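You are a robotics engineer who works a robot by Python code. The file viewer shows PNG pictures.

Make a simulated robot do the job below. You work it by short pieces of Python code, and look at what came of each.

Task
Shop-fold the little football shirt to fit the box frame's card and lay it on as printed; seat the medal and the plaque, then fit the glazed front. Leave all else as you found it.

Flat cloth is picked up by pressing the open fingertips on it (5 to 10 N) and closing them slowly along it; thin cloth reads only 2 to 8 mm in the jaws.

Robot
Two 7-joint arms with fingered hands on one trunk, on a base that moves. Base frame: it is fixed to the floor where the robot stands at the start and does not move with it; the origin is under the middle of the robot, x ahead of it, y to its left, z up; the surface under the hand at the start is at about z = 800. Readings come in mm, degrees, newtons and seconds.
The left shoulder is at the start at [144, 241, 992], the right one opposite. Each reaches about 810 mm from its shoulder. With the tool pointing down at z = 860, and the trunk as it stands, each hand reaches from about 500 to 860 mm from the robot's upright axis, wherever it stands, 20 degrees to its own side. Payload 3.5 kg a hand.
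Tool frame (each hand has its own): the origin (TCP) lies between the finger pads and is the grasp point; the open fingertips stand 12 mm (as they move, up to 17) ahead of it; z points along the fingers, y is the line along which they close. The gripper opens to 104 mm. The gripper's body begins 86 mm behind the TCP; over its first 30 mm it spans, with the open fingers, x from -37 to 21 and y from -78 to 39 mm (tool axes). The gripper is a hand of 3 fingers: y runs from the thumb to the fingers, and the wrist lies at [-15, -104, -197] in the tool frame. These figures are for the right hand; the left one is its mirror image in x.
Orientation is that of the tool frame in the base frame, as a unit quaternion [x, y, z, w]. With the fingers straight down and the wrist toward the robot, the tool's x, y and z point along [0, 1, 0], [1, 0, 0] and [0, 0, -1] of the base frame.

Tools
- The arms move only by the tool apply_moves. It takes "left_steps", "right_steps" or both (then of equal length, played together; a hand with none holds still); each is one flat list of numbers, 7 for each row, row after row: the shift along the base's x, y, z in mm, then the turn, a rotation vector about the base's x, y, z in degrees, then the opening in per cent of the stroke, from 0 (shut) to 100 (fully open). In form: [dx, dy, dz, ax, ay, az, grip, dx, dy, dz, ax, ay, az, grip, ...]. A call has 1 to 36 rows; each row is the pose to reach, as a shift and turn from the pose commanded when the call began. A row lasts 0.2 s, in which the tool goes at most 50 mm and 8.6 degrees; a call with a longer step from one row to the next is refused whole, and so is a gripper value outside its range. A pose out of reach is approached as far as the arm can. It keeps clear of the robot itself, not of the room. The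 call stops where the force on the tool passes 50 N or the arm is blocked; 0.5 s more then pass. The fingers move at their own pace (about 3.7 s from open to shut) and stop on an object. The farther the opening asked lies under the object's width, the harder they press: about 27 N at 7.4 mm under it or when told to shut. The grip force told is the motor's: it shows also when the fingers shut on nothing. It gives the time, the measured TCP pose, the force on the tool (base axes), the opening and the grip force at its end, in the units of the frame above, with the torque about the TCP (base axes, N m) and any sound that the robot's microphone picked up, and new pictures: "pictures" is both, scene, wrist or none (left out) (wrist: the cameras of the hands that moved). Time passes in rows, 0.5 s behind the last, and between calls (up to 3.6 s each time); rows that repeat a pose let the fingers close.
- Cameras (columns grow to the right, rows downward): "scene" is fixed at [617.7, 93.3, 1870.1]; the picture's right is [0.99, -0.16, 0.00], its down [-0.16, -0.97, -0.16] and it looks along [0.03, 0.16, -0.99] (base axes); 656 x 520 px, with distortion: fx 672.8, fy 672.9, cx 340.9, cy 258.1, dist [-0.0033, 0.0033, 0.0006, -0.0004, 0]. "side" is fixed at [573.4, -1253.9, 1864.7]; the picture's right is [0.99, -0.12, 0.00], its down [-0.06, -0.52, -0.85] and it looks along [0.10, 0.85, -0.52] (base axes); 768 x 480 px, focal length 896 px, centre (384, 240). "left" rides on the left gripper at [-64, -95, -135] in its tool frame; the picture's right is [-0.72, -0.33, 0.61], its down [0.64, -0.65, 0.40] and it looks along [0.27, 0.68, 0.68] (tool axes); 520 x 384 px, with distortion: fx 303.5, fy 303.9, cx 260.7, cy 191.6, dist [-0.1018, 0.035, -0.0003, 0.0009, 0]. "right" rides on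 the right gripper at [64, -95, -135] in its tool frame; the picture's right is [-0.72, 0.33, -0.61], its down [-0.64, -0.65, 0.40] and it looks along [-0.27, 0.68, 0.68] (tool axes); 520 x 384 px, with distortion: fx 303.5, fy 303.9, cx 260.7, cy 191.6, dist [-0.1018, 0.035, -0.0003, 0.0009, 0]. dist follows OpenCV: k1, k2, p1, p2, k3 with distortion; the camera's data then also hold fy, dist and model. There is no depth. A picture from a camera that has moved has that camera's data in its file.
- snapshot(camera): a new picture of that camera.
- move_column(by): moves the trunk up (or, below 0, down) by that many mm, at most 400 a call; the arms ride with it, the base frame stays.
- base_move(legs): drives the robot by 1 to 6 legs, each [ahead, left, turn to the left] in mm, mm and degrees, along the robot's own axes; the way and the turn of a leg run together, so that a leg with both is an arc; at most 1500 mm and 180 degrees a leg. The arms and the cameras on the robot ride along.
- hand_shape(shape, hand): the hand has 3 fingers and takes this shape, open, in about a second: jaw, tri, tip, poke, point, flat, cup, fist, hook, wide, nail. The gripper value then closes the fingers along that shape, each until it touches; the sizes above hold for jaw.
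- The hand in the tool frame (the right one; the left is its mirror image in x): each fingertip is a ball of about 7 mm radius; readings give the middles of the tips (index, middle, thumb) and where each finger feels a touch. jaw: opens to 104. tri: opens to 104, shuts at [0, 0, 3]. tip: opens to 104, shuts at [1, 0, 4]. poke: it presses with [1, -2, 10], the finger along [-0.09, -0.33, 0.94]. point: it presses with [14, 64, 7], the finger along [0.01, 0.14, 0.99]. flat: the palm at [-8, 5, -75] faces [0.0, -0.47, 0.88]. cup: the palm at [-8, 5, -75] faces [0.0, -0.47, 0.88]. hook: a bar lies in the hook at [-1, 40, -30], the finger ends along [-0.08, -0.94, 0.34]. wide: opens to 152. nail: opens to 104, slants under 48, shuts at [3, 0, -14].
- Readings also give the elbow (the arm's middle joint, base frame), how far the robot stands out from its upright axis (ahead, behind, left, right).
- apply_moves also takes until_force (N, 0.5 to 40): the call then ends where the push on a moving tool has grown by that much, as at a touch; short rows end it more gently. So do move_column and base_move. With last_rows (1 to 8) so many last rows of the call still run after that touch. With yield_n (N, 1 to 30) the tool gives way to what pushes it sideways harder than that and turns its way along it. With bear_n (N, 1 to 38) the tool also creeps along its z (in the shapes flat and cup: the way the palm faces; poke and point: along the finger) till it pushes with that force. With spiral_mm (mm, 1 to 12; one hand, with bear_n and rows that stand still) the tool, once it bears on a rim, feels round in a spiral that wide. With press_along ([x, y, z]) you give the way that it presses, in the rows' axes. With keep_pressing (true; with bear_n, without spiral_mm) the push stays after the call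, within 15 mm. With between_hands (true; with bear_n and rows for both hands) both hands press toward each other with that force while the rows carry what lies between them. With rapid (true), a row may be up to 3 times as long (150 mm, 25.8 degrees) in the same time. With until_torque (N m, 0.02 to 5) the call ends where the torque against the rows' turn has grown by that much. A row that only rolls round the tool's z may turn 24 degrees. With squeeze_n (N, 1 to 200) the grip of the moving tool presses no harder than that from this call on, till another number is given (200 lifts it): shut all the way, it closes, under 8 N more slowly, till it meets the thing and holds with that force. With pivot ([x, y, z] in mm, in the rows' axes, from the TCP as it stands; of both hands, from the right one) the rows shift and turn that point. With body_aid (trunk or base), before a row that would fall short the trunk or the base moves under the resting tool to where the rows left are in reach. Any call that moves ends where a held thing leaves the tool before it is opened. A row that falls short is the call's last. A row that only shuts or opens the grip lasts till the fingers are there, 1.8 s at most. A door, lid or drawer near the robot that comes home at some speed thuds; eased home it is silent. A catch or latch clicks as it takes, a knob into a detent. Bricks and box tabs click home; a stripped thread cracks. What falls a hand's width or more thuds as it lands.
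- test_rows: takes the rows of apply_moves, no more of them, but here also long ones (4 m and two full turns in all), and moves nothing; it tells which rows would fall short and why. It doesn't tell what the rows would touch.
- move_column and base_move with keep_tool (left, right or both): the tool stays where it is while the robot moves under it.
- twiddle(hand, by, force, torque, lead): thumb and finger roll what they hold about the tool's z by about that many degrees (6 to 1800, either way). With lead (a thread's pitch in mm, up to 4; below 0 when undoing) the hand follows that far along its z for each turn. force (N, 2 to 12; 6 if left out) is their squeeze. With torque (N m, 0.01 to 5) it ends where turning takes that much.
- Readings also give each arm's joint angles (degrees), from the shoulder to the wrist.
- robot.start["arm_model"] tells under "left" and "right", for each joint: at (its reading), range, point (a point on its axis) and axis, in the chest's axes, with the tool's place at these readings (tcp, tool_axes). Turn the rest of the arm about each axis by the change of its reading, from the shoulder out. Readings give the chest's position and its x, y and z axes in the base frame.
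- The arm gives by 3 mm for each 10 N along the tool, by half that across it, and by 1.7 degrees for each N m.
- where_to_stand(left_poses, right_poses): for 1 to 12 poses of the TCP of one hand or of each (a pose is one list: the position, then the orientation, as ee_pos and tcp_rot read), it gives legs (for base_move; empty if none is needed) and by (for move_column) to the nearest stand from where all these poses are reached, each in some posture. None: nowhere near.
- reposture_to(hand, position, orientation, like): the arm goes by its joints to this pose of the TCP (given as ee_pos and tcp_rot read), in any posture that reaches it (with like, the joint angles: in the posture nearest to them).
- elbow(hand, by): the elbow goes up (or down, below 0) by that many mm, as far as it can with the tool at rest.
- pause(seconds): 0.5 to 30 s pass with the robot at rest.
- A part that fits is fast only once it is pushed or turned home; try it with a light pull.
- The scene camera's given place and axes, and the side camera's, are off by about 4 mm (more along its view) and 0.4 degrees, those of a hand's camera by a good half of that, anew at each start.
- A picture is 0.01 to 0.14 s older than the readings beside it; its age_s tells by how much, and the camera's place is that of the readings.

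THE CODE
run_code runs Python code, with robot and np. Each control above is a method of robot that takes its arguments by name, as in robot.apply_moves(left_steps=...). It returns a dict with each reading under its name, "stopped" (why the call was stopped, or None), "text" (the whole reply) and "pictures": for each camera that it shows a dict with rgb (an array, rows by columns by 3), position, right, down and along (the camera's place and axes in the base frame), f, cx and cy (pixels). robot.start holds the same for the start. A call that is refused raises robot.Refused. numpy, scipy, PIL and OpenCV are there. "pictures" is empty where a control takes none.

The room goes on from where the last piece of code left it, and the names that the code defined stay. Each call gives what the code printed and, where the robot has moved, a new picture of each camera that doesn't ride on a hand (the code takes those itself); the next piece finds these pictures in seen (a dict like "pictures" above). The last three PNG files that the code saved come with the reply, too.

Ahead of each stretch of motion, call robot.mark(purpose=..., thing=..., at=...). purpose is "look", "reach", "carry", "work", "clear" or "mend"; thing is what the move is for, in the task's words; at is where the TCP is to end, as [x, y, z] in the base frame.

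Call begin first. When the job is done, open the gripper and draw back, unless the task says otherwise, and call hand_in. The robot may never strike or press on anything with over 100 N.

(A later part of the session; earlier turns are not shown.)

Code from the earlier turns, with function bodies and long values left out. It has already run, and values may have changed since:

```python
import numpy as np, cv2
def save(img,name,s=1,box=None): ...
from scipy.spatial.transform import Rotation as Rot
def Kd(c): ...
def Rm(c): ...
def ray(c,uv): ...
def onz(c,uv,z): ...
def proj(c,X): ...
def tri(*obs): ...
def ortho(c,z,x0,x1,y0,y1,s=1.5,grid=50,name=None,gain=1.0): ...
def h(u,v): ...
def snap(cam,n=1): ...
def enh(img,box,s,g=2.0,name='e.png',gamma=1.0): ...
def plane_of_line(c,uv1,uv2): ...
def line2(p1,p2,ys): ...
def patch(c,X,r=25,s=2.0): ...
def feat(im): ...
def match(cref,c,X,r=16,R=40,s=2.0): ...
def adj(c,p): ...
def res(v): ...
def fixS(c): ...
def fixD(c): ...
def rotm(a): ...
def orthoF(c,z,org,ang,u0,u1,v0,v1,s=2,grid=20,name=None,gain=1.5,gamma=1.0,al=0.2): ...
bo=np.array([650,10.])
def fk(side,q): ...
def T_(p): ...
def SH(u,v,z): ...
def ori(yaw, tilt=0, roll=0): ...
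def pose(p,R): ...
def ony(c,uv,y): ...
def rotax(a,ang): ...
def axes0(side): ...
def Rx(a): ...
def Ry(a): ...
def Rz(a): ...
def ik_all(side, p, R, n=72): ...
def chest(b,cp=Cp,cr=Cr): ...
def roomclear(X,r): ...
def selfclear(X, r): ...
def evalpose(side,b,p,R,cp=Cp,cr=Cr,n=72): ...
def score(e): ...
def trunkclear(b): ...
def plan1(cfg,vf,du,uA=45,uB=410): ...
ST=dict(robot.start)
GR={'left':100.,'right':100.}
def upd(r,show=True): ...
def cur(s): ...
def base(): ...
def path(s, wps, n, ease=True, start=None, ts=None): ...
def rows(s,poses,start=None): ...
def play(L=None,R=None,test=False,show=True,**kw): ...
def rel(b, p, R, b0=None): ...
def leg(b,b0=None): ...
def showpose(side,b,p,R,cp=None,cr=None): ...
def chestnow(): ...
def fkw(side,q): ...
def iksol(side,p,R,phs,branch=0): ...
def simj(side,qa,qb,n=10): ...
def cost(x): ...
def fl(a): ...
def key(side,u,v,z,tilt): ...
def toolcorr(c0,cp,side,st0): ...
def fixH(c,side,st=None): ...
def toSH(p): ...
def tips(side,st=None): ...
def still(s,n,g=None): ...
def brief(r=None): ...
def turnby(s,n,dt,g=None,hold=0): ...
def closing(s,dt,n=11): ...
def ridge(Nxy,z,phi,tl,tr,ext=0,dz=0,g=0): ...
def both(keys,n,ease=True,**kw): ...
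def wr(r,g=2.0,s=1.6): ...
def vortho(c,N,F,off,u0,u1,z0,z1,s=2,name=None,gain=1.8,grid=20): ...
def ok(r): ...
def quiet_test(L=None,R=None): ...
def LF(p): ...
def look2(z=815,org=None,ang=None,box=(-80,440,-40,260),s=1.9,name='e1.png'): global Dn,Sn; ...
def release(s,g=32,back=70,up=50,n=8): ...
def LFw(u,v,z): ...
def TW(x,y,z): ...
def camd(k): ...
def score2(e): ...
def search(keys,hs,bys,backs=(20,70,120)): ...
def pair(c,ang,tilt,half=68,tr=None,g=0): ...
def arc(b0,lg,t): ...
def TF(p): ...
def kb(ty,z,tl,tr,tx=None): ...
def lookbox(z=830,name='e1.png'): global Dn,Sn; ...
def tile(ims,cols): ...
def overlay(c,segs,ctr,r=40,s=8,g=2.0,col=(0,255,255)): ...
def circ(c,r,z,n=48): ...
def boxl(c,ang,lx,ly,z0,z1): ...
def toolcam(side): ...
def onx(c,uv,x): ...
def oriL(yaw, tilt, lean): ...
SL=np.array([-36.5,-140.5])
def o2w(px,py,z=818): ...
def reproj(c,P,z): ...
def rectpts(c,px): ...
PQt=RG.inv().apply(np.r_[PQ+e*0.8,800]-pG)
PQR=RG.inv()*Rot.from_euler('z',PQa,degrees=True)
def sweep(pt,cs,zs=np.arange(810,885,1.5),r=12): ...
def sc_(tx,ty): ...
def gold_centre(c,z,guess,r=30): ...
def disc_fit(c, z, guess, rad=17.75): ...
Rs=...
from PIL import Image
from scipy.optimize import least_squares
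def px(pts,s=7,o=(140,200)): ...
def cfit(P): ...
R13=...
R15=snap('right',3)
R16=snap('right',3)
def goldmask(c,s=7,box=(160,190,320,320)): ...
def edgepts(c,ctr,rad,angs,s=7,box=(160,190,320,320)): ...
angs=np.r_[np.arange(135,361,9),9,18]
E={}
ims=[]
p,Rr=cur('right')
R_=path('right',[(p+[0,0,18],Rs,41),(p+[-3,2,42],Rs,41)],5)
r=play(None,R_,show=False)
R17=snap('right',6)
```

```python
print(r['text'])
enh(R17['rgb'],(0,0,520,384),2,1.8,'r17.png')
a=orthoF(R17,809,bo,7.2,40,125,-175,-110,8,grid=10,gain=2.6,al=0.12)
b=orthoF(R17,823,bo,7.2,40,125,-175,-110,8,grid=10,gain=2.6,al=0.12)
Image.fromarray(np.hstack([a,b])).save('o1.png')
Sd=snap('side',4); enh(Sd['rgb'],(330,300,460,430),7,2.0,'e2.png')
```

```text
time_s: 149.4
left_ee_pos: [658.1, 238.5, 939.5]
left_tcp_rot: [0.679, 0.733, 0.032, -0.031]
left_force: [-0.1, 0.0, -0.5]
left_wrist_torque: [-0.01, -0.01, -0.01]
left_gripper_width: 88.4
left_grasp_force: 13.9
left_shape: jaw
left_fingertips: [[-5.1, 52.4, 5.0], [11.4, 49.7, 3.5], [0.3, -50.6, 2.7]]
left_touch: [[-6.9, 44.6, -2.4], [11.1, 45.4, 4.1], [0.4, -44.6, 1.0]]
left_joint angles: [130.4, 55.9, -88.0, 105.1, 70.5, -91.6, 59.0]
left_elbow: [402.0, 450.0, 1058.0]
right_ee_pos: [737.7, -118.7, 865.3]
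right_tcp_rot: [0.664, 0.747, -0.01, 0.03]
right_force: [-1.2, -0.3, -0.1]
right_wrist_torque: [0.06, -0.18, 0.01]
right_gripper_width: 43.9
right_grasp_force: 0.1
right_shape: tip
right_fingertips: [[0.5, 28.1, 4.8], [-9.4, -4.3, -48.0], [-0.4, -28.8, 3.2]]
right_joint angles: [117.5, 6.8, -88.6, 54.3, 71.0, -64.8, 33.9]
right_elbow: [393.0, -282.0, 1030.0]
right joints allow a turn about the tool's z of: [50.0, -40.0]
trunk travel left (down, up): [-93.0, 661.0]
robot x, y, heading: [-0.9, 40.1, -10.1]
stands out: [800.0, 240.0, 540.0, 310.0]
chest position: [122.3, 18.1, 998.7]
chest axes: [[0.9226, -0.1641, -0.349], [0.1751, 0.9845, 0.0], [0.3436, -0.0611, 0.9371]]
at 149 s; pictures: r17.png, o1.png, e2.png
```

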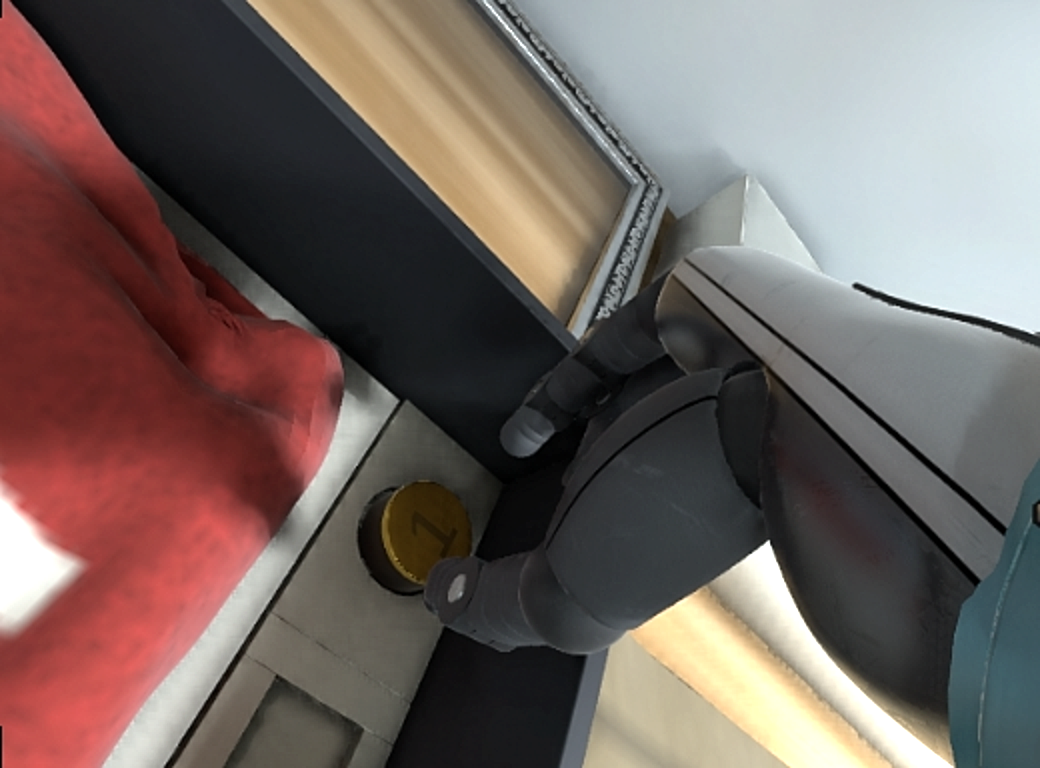

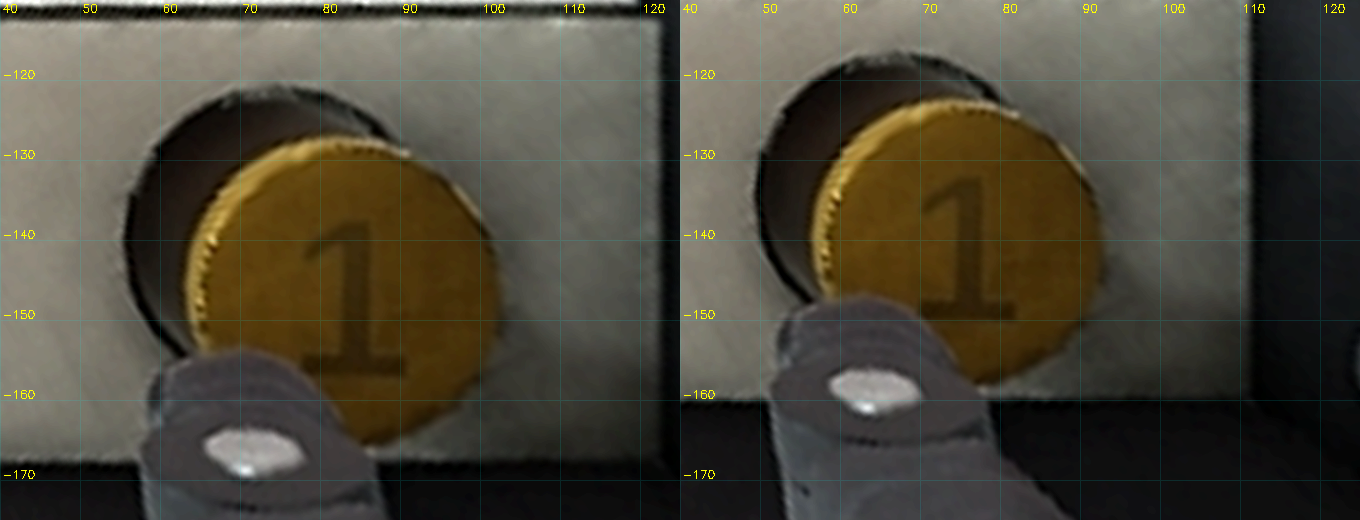

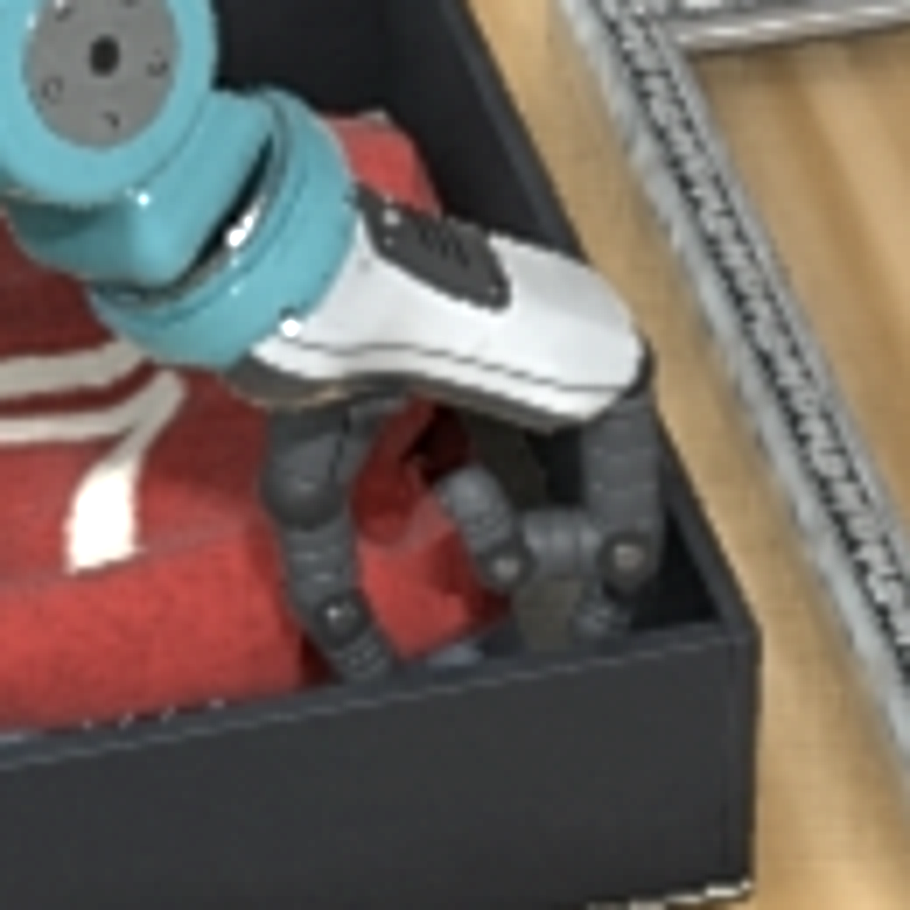

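```python
pR,RR=cur('right'); pL,RL=cur('left')
Rp=ori(8.7,0,3.5)
print('PQR',PQR if not hasattr(PQR,'as_matrix') else PQR.as_matrix().round(3),PQt)
PQm=PQR.as_matrix() if hasattr(PQR,'as_matrix') else np.array(PQR)
print((Rp.as_matrix()@PQm).round(3))
hov=TW(SL[0],SL[1]+2,905)-np.r_[Rp.apply(PQt)[:2],0]
park=np.array([620,-400,965.]); Rpark=ori(50,0,0)
n=20
Rr_=path('right',[(pR+[-3,3,55],Rs,45),(np.array([705,-190,955.]),ori(15,0,0),55),(park,Rpark,60)],n,ts=[0,0.2,0.45,1])
Ll_=path('left',[(np.array([650,150,940.]),ori(5,0,5),70),(np.r_[hov[:2]+[3,60],930],Rp,70),(hov,Rp,70)],n,ts=[0,0.33,0.8,1])
print(hov,[int(np.linalg.norm(a[0]-b[0])) for a,b in zip(Ll_,Rr_)])
print(quiet_test(Ll_,Rr_))
print(quiet_test(Ll_+[(hov-[0,0,88],Rp,70)],None))
```

```text
PQR [[-0.027  0.974  0.224]
 [ 1.     0.027  0.002]
 [-0.004  0.224 -0.975]] [-0.11565983 -0.74946535 14.74746356]
[[ 0.992 -0.122 -0.023]
 [ 0.124  0.979  0.163]
 [ 0.002 -0.164  0.986]]
[ 632.0060278  -132.64502065  905.        ] [370, 362, 348, 332, 316, 305, 303, 302, 297, 286, 275, 263, 254, 248, 246, 250, 257, 265, 272, 274]
True
TEST: left hand would fall short: row 15, 16, 17, 18, 19, 20, 21 (row 15: the arm would meet the other arm; short by 20.0 mm and 0.0 degrees; the last pose is in reach with the trunk moved by 50.0 mm; with body_aid the robot looks for a place from which the rows are in reach)
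left 
False
at 149 s; pictures: scene, side
```

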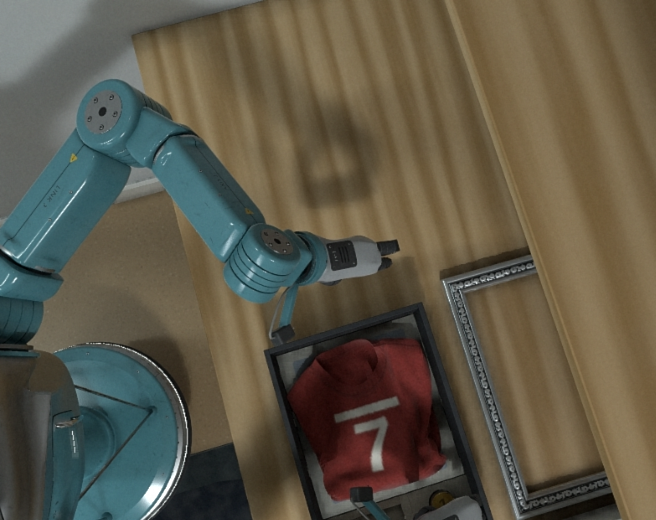

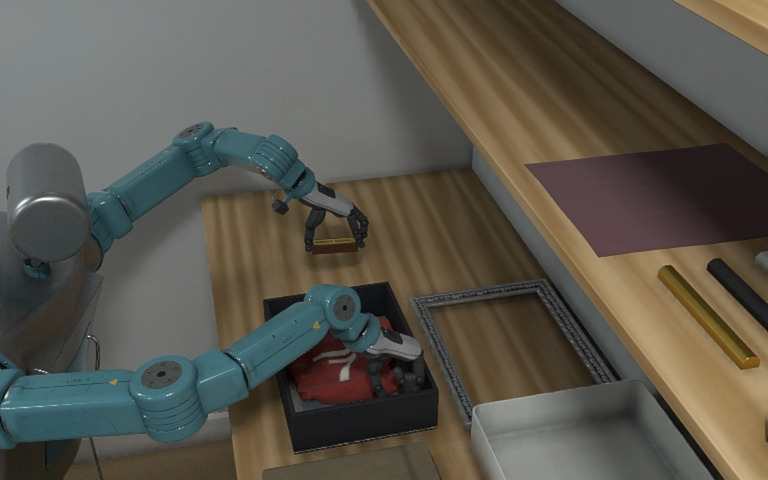

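```python
okk=quiet_test(Ll_+[(hov-[0,0,88],Rp,70)],Rr_+[Rr_[-1]]); print(okk)
if okk:
    robot.mark(purpose="carry",thing="plaque",at=fl(hov-[0,0,83]))
    r=play(Ll_,Rr_,show=False); brief(r)
    L20=snap('left',5); ST20=dict(ST)
    enh(L20['rgb'],(0,0,520,384),2.2,1.8,'l20.png')
```

```text
True
left [ 631.7 -132.7  905.3] yaw 8.5 tilt -0.1 roll 3.6 F [-0.1, 0.3, -0.2] T [-0.04, 0.01, -0.03] w 86.1 gf 14.2 el [444.0, 119.0, 1070.0] q [126.3, -10.8, -90.9, 56.6, 67.9, -95.1, 81.9] tips [[-5.6, 53.0, 4.3], [10.8, 52.9, 3.6], [0.7, -48.4, 2.9]]
right [ 620.1 -399.2  964.8] yaw 50.3 tilt -0.1 roll -0.1 F [0.0, -0.1, -0.3] T [0.04, -0.01, 0.01] w 60.1 gf 0.0 el [316.0, -424.0, 1051.0] q [121.5, 37.2, -68.0, 41.0, 104.2, -93.3, -50.7] tips [[0.5, 37.3, 3.6], [-8.6, -4.0, -47.4], [0.3, -39.6, 2.9]]
t 154.0 stopped None ['left_touch: [[-7.0, 47.4, -4.1], [10.5, 47.3, 4.2], [-1.0, -43.8, 1.1]]']
at 154 s; pictures: scene, side, l20.png
```

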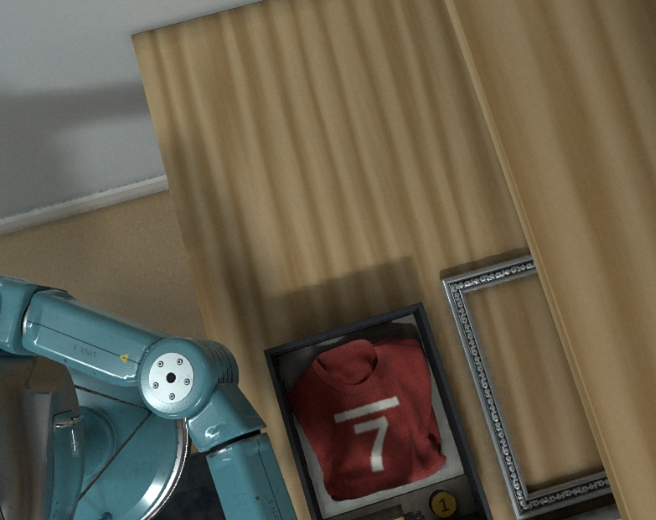

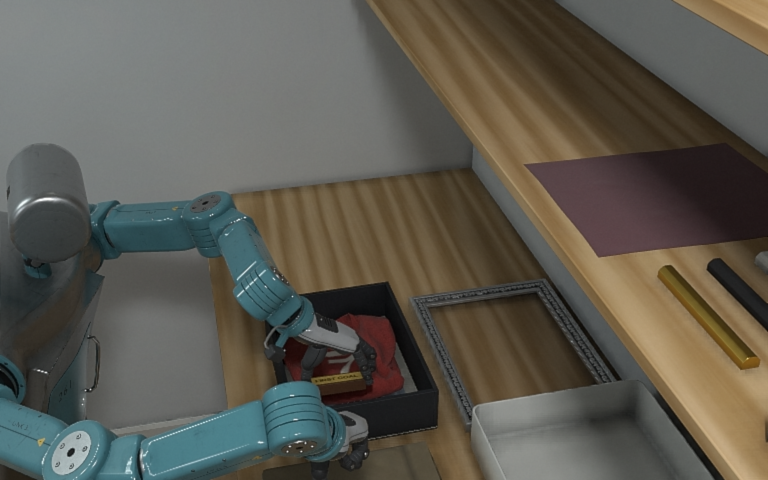

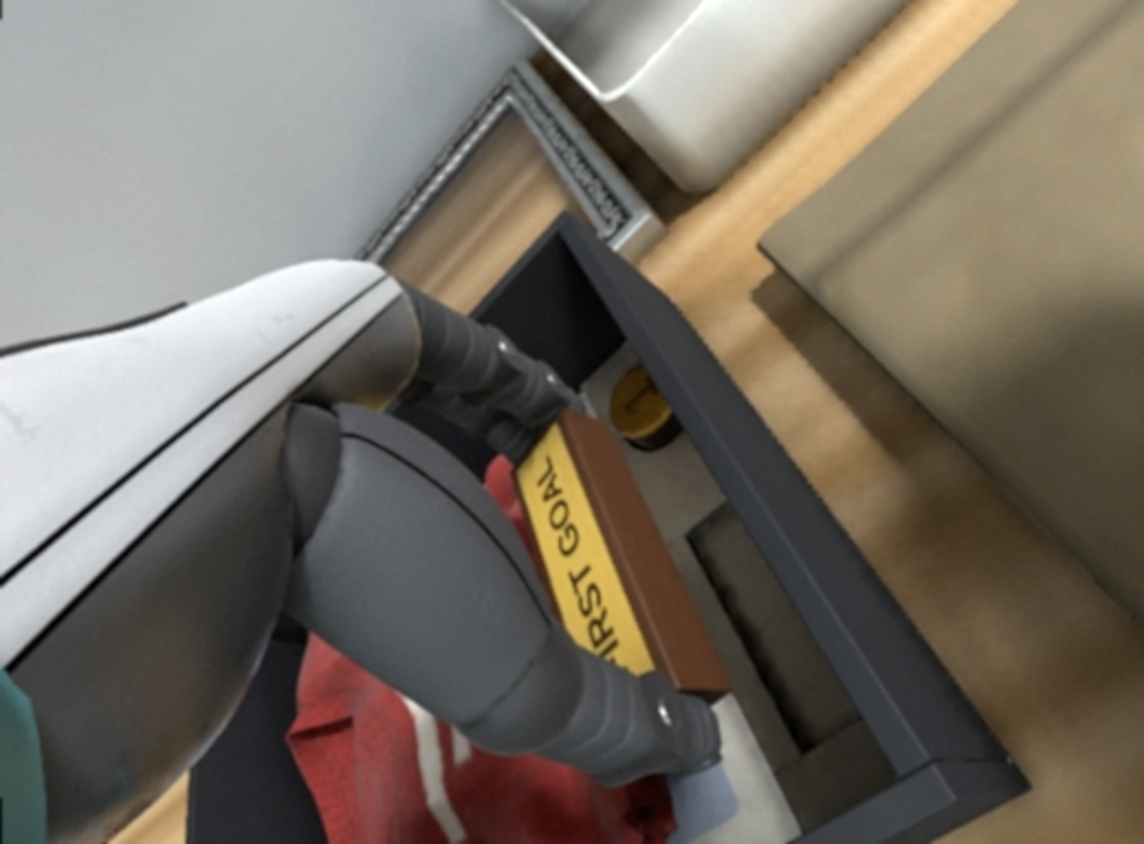

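```python
enh(L20['rgb'],(220,170,400,360),6,2.4,'e1.png',0.9)
a=orthoF(L20,809,bo,7.2,-120,125,-175,-95,5,grid=10,gain=3.2,al=0.12,name='o1.png')
```

```text
at 154 s; pictures: e1.png, o1.png
```

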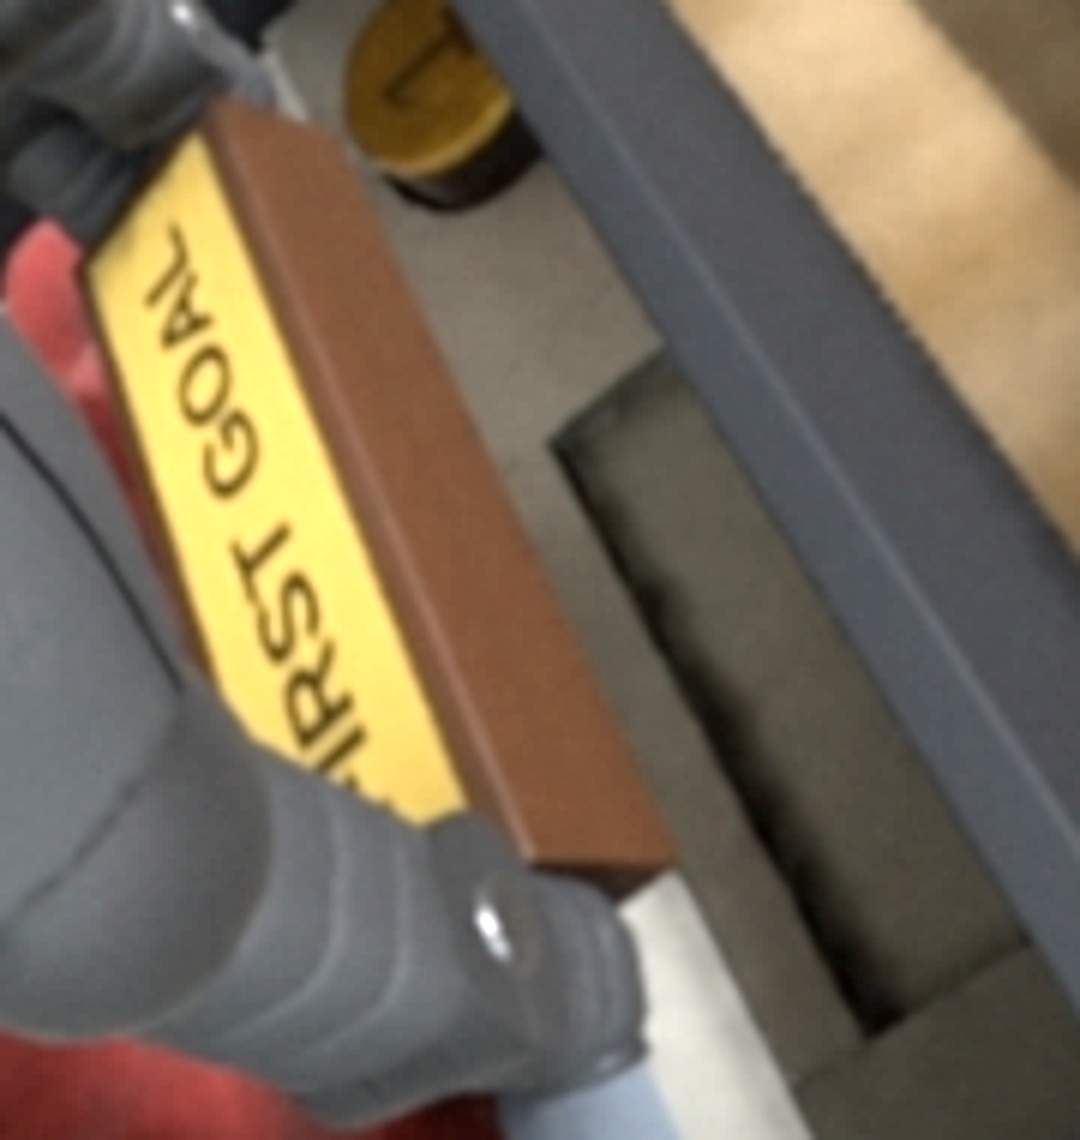

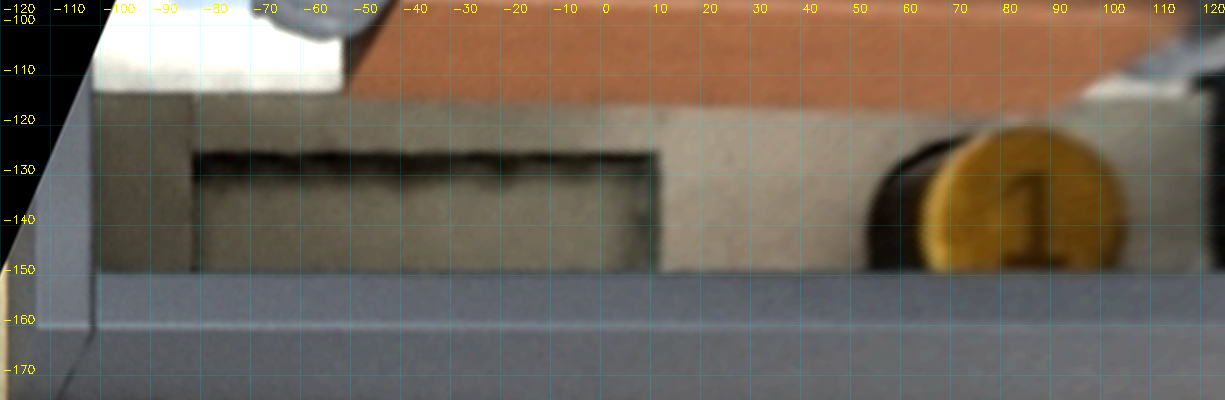

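```python
def pq_model(q,Lp=89,Wp=28.5):
    t=q[:3]; Rm=Rot.from_rotvec(q[3:6]); H=q[6]
    def P(x,y,z): return t+Rm.apply([x*Lp/2,y*Wp/2,z*H])
    return P
obs={(1,-1,1):(215,100),(1,-1,0):(325,132),(-1,-1,1):(530,858),(-1,-1,0):(675,862),(1,1,1):(75,268)}
def dline(c,A,B,uv):
    pts=proj(c,np.linspace(A,B,60)); d=np.linalg.norm(pts-uv,axis=1); i=np.clip(d.argmin(),1,58); t=pts[i+1]-pts[i-1]; t/=np.linalg.norm(t); return (uv-pts[i])@np.array([-t[1],t[0]])
pL,RL=cur('left')
def res(q,Lp,Wp):
    P=pq_model(q,Lp,Wp); out=[]
    for k,v in obs.items(): out+=list(proj(L20,P(*k))[0]-px([v],6,(220,170))[0])
    out.append(dline(L20,P(-1,-1,0),P(-1,1,0),px([(620,905)],6,(220,170))[0]))
    out.append(dline(L20,P(-1,1,1),P(1,1,1),px([(190,640)],6,(220,170))[0]))
    out.append((q[6]-17.8)*0.3)
    return np.array(out)
q0=np.r_[pL+RL.apply(PQt),Rot.from_matrix(RL.as_matrix()@PQm).as_rotvec(),18]
print('prior',TF(q0[:3]).round(1),(Rot.from_euler('z',-7.2,degrees=True)*Rot.from_rotvec(q0[3:6])).as_euler('ZYX',degrees=True).round(1))
for Lp,Wp in [(89,28.5),(90,28),(90,30),(88,28),(91,29)]:
    s=least_squares(res,q0,args=(Lp,Wp)); q=s.x
    Rm=Rot.from_rotvec(q[3:6])
    print(Lp,Wp,TF(q[:3]).round(1),(Rot.from_euler('z',-7.2,degrees=True)*Rm).as_euler('ZYX',degrees=True).round(1),'H',q[6].round(1),'rms',np.sqrt(np.mean(s.fun**2)).round(2),'in tool',RL.inv().apply(q[:3]-pL).round(1))
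print(TF(pL))
```

```text
prior [ -36.8 -138.5  890.6] [-0.2 -0.1 -9.4]
89 28.5 [ -36.1 -138.5  892.9] [ -0.6   1.5 -10.4] H 16.8 rms 0.41 in tool [ 0.1 -0.  12.4]
Traceback (most recent call last):
  File "code88", line 19, in <module>
    s=least_squares(res,q0,args=(Lp,Wp)); q=s.x
  File "code88", line 11, in res
    for k,v in obs.items(): out+=list(proj(L20,P(*k))[0]-px([v],6,(220,170))[0])
                                      ~~~~^^^^^^^^^^^
  File "code3", line 18, in proj
    Xc=(X-np.array(c['position']))@Rm(c).T
                                   ~~^^^
TypeError: 'scipy.spatial.transform._rotation.Rotation' object is not callable
at 154 s; pictures: none, as the robot has not moved
```

```python
def Rm(c): return np.array([c['right'],c['down'],c['along']],float)
for Lp,Wp in [(89,28.5),(90,28),(90,30),(88,28),(91,29)]:
    s=least_squares(res,q0,args=(Lp,Wp)); q=s.x
    Rq=Rot.from_rotvec(q[3:6])
    print(Lp,Wp,TF(q[:3]).round(1),(Rot.from_euler('z',-7.2,degrees=True)*Rq).as_euler('ZYX',degrees=True).round(1),'H',q[6].round(1),'rms',np.sqrt(np.mean(s.fun**2)).round(2),'in tool',RL.inv().apply(q[:3]-pL).round(1))
print(TF(pL))
```

```text
89 28.5 [ -36.1 -138.4  892.9] [ -0.6   1.5 -10.4] H 16.8 rms 0.41 in tool [ 0.1 -0.  12.4]
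90 28 [ -36.  -138.4  892.9] [ -0.1   2.3 -10. ] H 16.8 rms 0.45 in tool [ 0.1  0.  12.4]
90 30 [ -33.9 -136.5  889.2] [ -1.3   0.6 -11. ] H 17.1 rms 0.55 in tool [ 1.7  2.3 16.2]
88 28 [ -37.3 -139.5  894.8] [ -0.5   1.7 -10.3] H 16.6 rms 0.42 in tool [-0.8 -1.3 10.5]
91 29 [ -34.2 -136.9  890. ] [ -0.5   1.7 -10.3] H 17.1 rms 0.41 in tool [ 1.4  1.9 15.4]
[ -36.  -139.3  905.3]
at 154 s; pictures: none, as the robot has not moved
```

```python
w=px([(665,350)],6,(220,170))[0]; w2=px([(1030,940)],6,(220,170))[0]
print('wall inner top edge',TF(onz(L20,w,881).ravel()),TF(onz(L20,w2,881).ravel()))
Rp2=ori(9.0,1.0,3.3)
PQt2=np.array([1.2,1.7,15.0])
ctr=TW(-34.8,-140.7,0)
tcp=lambda z: np.r_[(ctr-Rp2.apply(PQt2))[:2],z]
print(TF(tcp(820)))
Ll_=path('left',[(tcp(885),Rp2,70),(tcp(840),Rp2,70)],7)
if quiet_test(Ll_+[(tcp(815),Rp2,70)],None):
    r=play(Ll_,None,show=False); brief(r)
    L21=snap('left',5); ST21=dict(ST)
    enh(L21['rgb'],(0,0,520,384),2.2,2.2,'l21.png')
    enh(L21['rgb'],(220,170,400,360),6,3,'e1.png',0.9)
```

```text
wall inner top edge [ -33.  -169.5  881. ] [ -96.3 -169.8  881. ]
[ -36.7 -142.8  820. ]
left [ 631.4 -136.2  839.5] yaw 9.1 tilt 1.0 roll 3.3 F [-0.1, -0.1, 0.1] T [0.0, 0.02, 0.02] w 86.8 gf 13.7 el [453.0, 121.0, 1034.0] q [119.4, -10.1, -94.3, 61.3, 62.5, -92.1, 88.8] tips [[-5.5, 52.0, 4.8], [10.8, 52.9, 3.6], [1.5, -48.8, 2.4]]
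right [ 620.1 -399.1  964.8] yaw 50.2 tilt -0.1 roll -0.1 F [0.0, -0.1, -0.4] T [0.04, 0.01, 0.01] w 60.1 gf 0.1 el [316.0, -424.0, 1051.0] q [121.6, 37.2, -68.0, 41.0, 104.2, -93.3, -50.6] tips [[0.5, 37.3, 3.6], [-8.6, -4.0, -47.4], [0.3, -39.6, 2.9]]
t 155.7 stopped None ['left_touch: [[-6.3, 46.2, -4.4], [11.0, 47.0, 4.4], [0.4, -43.7, 1.0]]']
at 156 s; pictures: scene, side, l21.png, e1.png
```

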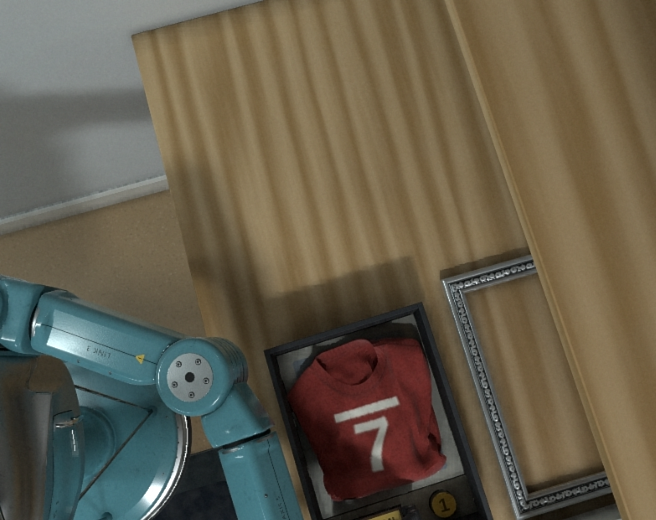

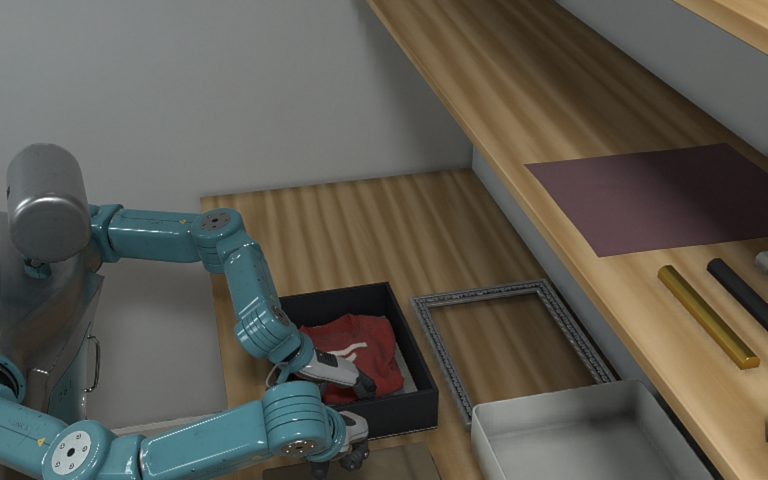

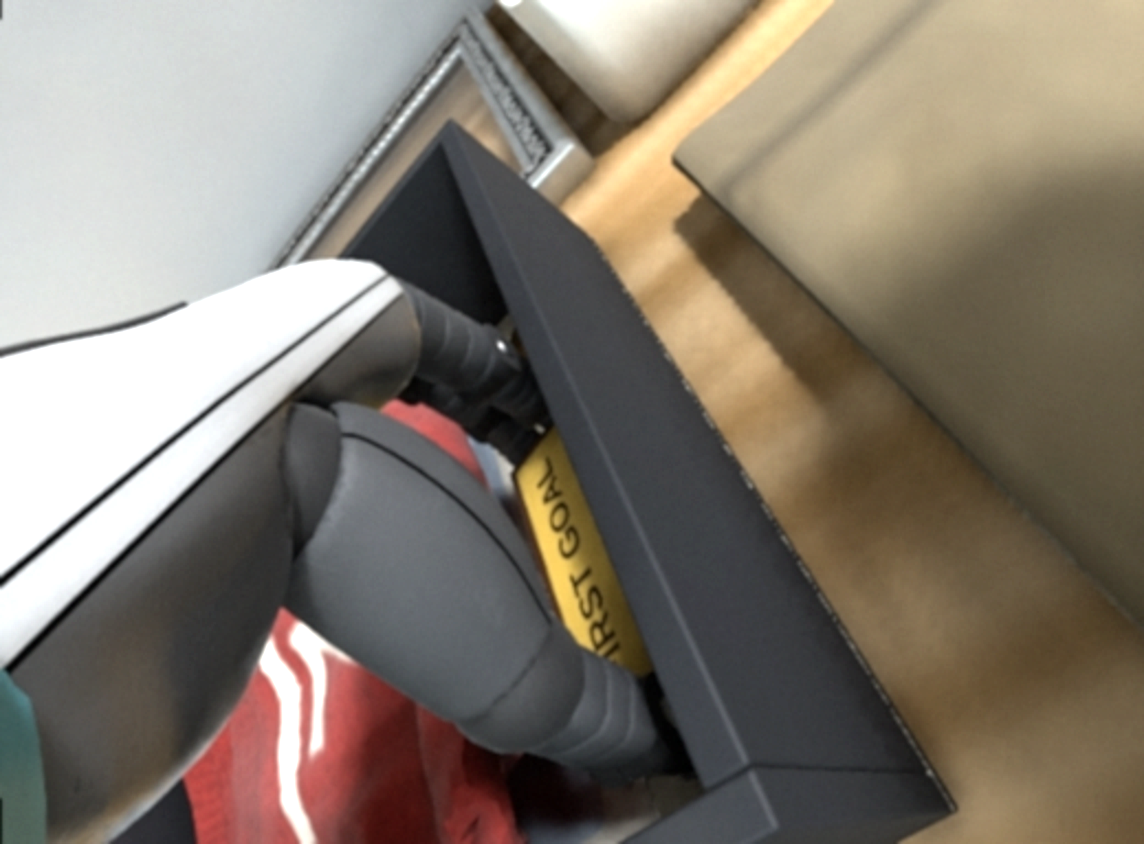

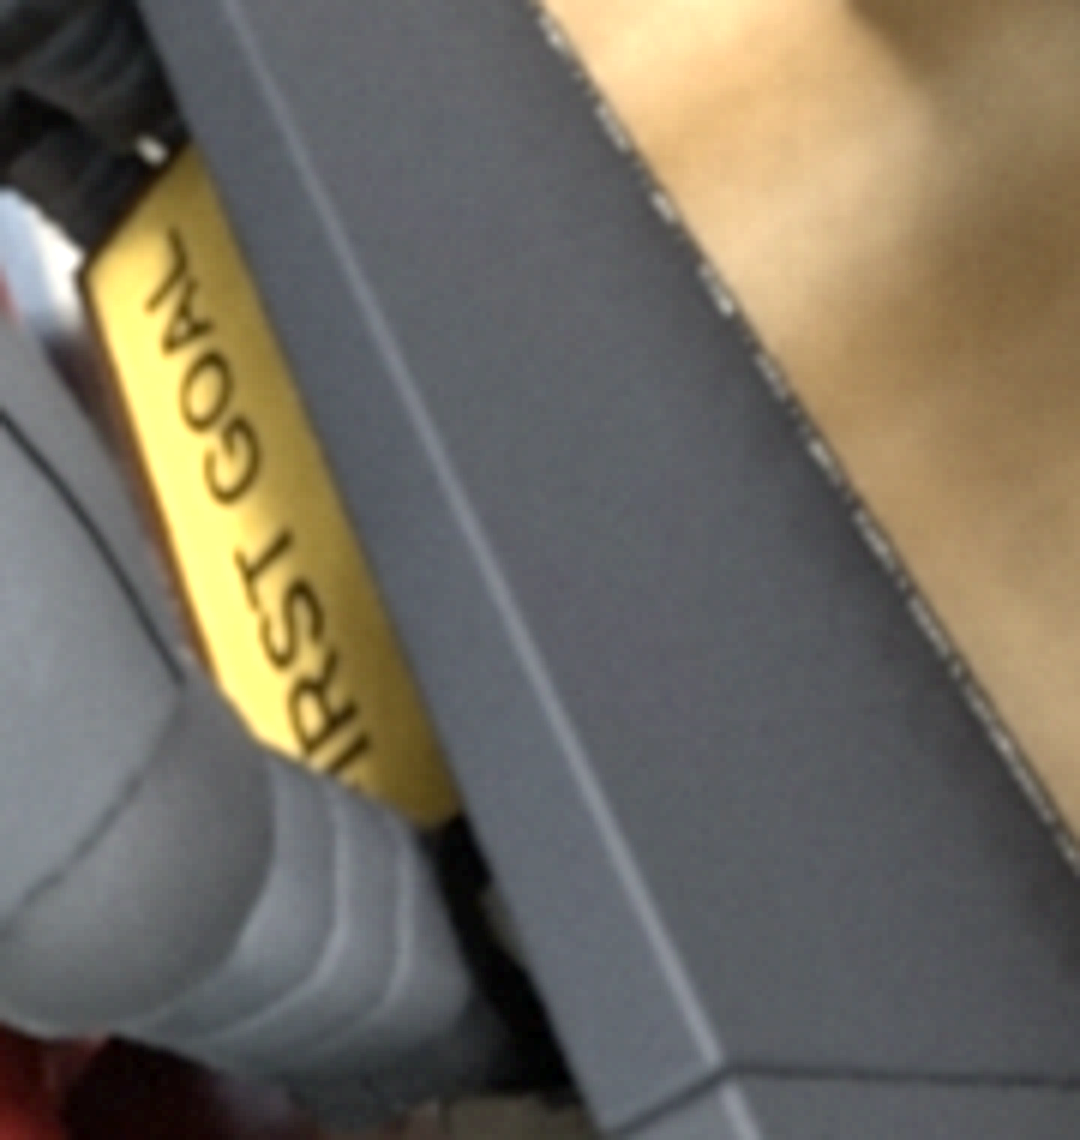

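```python
Ll_=path('left',[(tcp(816),Rp2,70)],9,ease=False)
r=play(Ll_,None,show=False,until_force=4); brief(r)
L22=snap('left',5); ST22=dict(ST); S22=snap('scene',6)
enh(L22['rgb'],(200,150,400,380),5,3,'e1.png',0.9)
enh(S22['rgb'],(320,470,480,520),8,2.5,'e2.png',0.9)
```

```text
left [ 631.5 -136.5  822.2] yaw 9.1 tilt 1.0 roll 3.3 F [-0.3, -0.2, 1.0] T [-0.01, 0.02, 0.0] w 85.1 gf 14.1 el [455.0, 121.0, 1019.0] q [116.1, -10.1, -93.0, 61.5, 58.8, -92.3, 89.0] tips [[-5.9, 53.7, 6.3], [10.8, 52.9, 3.6], [0.8, -48.4, 2.9]]
right [ 620.  -399.   964.8] yaw 50.2 tilt -0.1 roll -0.1 F [0.2, -0.6, -0.1] T [0.1, 0.02, 0.03] w 60.1 gf 0.0 el [316.0, -424.0, 1051.0] q [121.5, 37.2, -68.1, 41.0, 104.2, -93.2, -50.7] tips [[0.5, 37.3, 3.6], [-8.6, -4.0, -47.4], [0.3, -39.6, 2.9]]
t 158.1 stopped stopped in row 9 (left hand): the force on the tool changed by as much as was asked; the commanded pose now lies on the row's line, as far along as the tool got ['left_touch: [[-7.0, 46.9, -3.8], [10.4, 47.3, 4.2], [0.4, -42.7, 0.5]]', "stopped in row 9 (left hand): the force on the tool changed by as much as was asked; the commanded pose now lies on the row's line, as far along as the tool got"]
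at 158 s; pictures: scene, side, e1.png, e2.png
```

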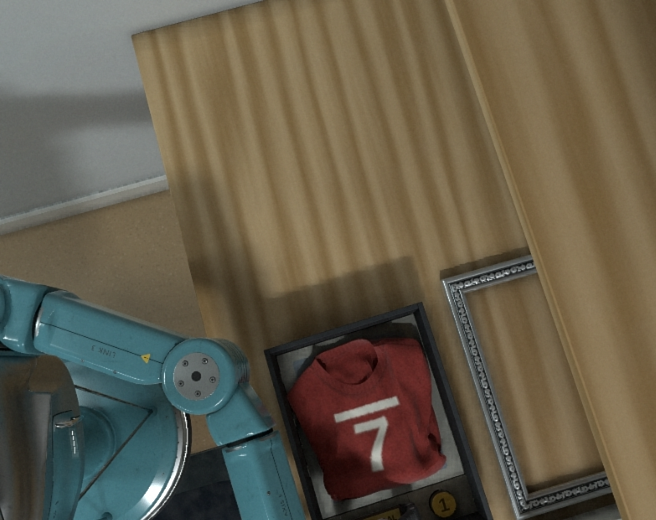

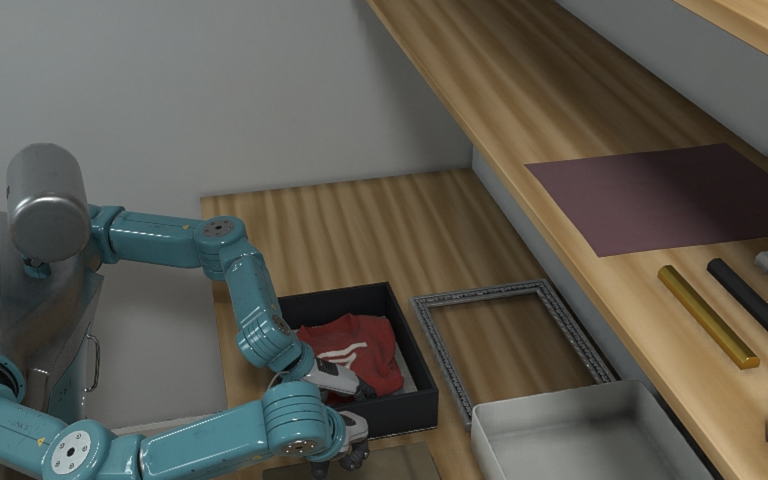

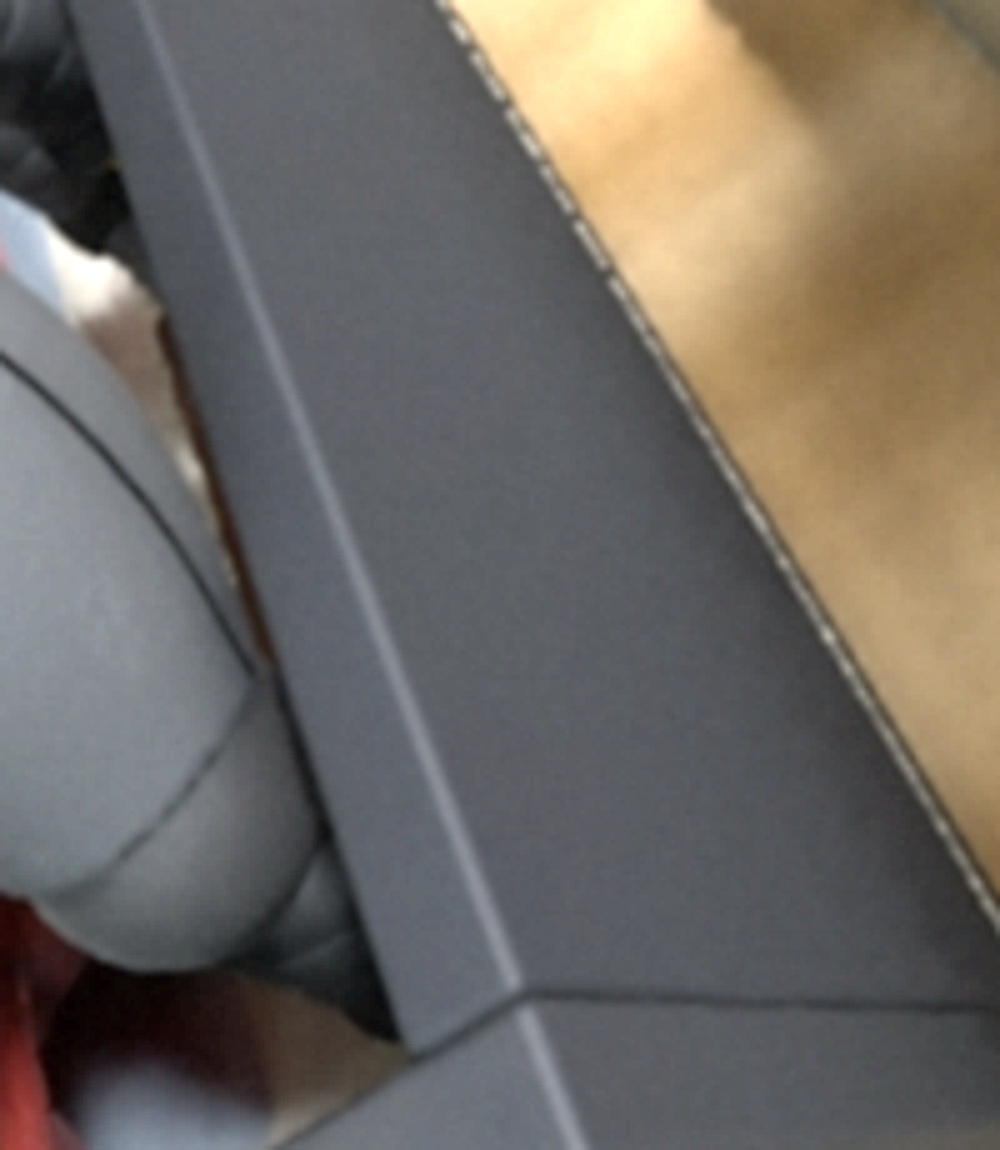

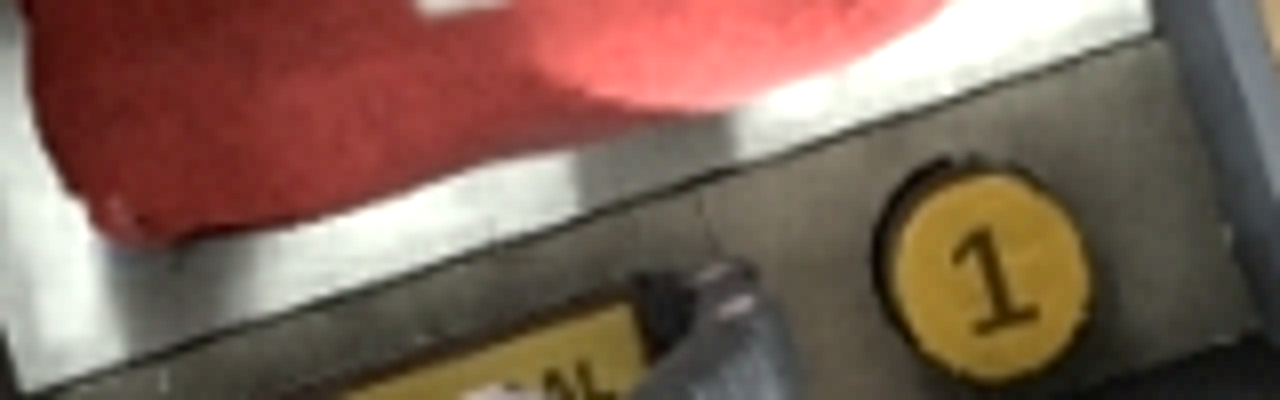

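```python
robot.mark(purpose="clear",thing="plaque",at=fl(tcp(905)))
r=robot.apply_moves(left_steps=[0,0,0.3,0,0,0,93.]); GR['left']=93; upd(r,False); brief(r)
if ST['left_gripper_width']>92 and ST['left_grasp_force']<2:
    Ll_=path('left',[(tcp(840),Rp2,93),(tcp(905)+TW(0,8,0)-TW(0,0,0),Rp2,93)],7)
    r=play(Ll_,None,show=False); brief(r)
    L23=snap('left',6); ST23=dict(ST); S23=snap('scene',6)
    enh(L23['rgb'],(240,160,440,380),5,3,'e1.png',0.9)
    enh(S23['rgb'],(320,470,480,520),8,2.5,'e2.png',0.9)
```

```text
left [ 631.7 -136.5  822. ] yaw 9.1 tilt 1.0 roll 3.3 F [-0.3, -0.1, 0.4] T [0.0, -0.01, -0.01] w 93.1 gf 0.1 el [455.0, 121.0, 1019.0] q [116.1, -10.0, -93.0, 61.6, 58.7, -92.3, 89.1] tips [[-5.6, 54.3, 4.2], [11.4, 55.8, 4.1], [0.1, -56.1, 2.4]]
right [ 620.1 -399.1  964.8] yaw 50.2 tilt -0.1 roll -0.1 F [0.1, -0.4, -0.2] T [0.07, 0.01, 0.02] w 60.1 gf 0.1 el [316.0, -424.0, 1051.0] q [121.5, 37.2, -68.1, 41.0, 104.2, -93.2, -50.7] tips [[0.5, 37.3, 3.6], [-8.6, -4.0, -47.4], [0.3, -39.6, 2.9]]
t 159.6 stopped None []
left [ 630.7 -127.8  905.5] yaw 9.1 tilt 1.0 roll 3.3 F [-0.4, 0.0, -0.3] T [-0.01, -0.08, -0.01] w 92.7 gf 0.0 el [450.0, 126.0, 1059.0] q [123.4, -9.3, -86.3, 59.9, 61.9, -98.3, 82.9] tips [[-5.6, 54.3, 4.2], [11.4, 55.8, 4.1], [0.1, -56.1, 2.4]]
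right [ 620.1 -399.1  964.8] yaw 50.2 tilt -0.1 roll -0.1 F [0.3, -0.6, -0.2] T [0.11, 0.03, 0.04] w 60.1 gf 0.0 el [316.0, -424.0, 1051.0] q [121.5, 37.2, -68.1, 41.0, 104.2, -93.2, -50.7] tips [[0.5, 37.3, 3.6], [-8.6, -4.0, -47.4], [0.3, -39.6, 2.9]]
t 161.4 stopped None []
at 161 s; pictures: scene, side, e1.png, e2.png
```

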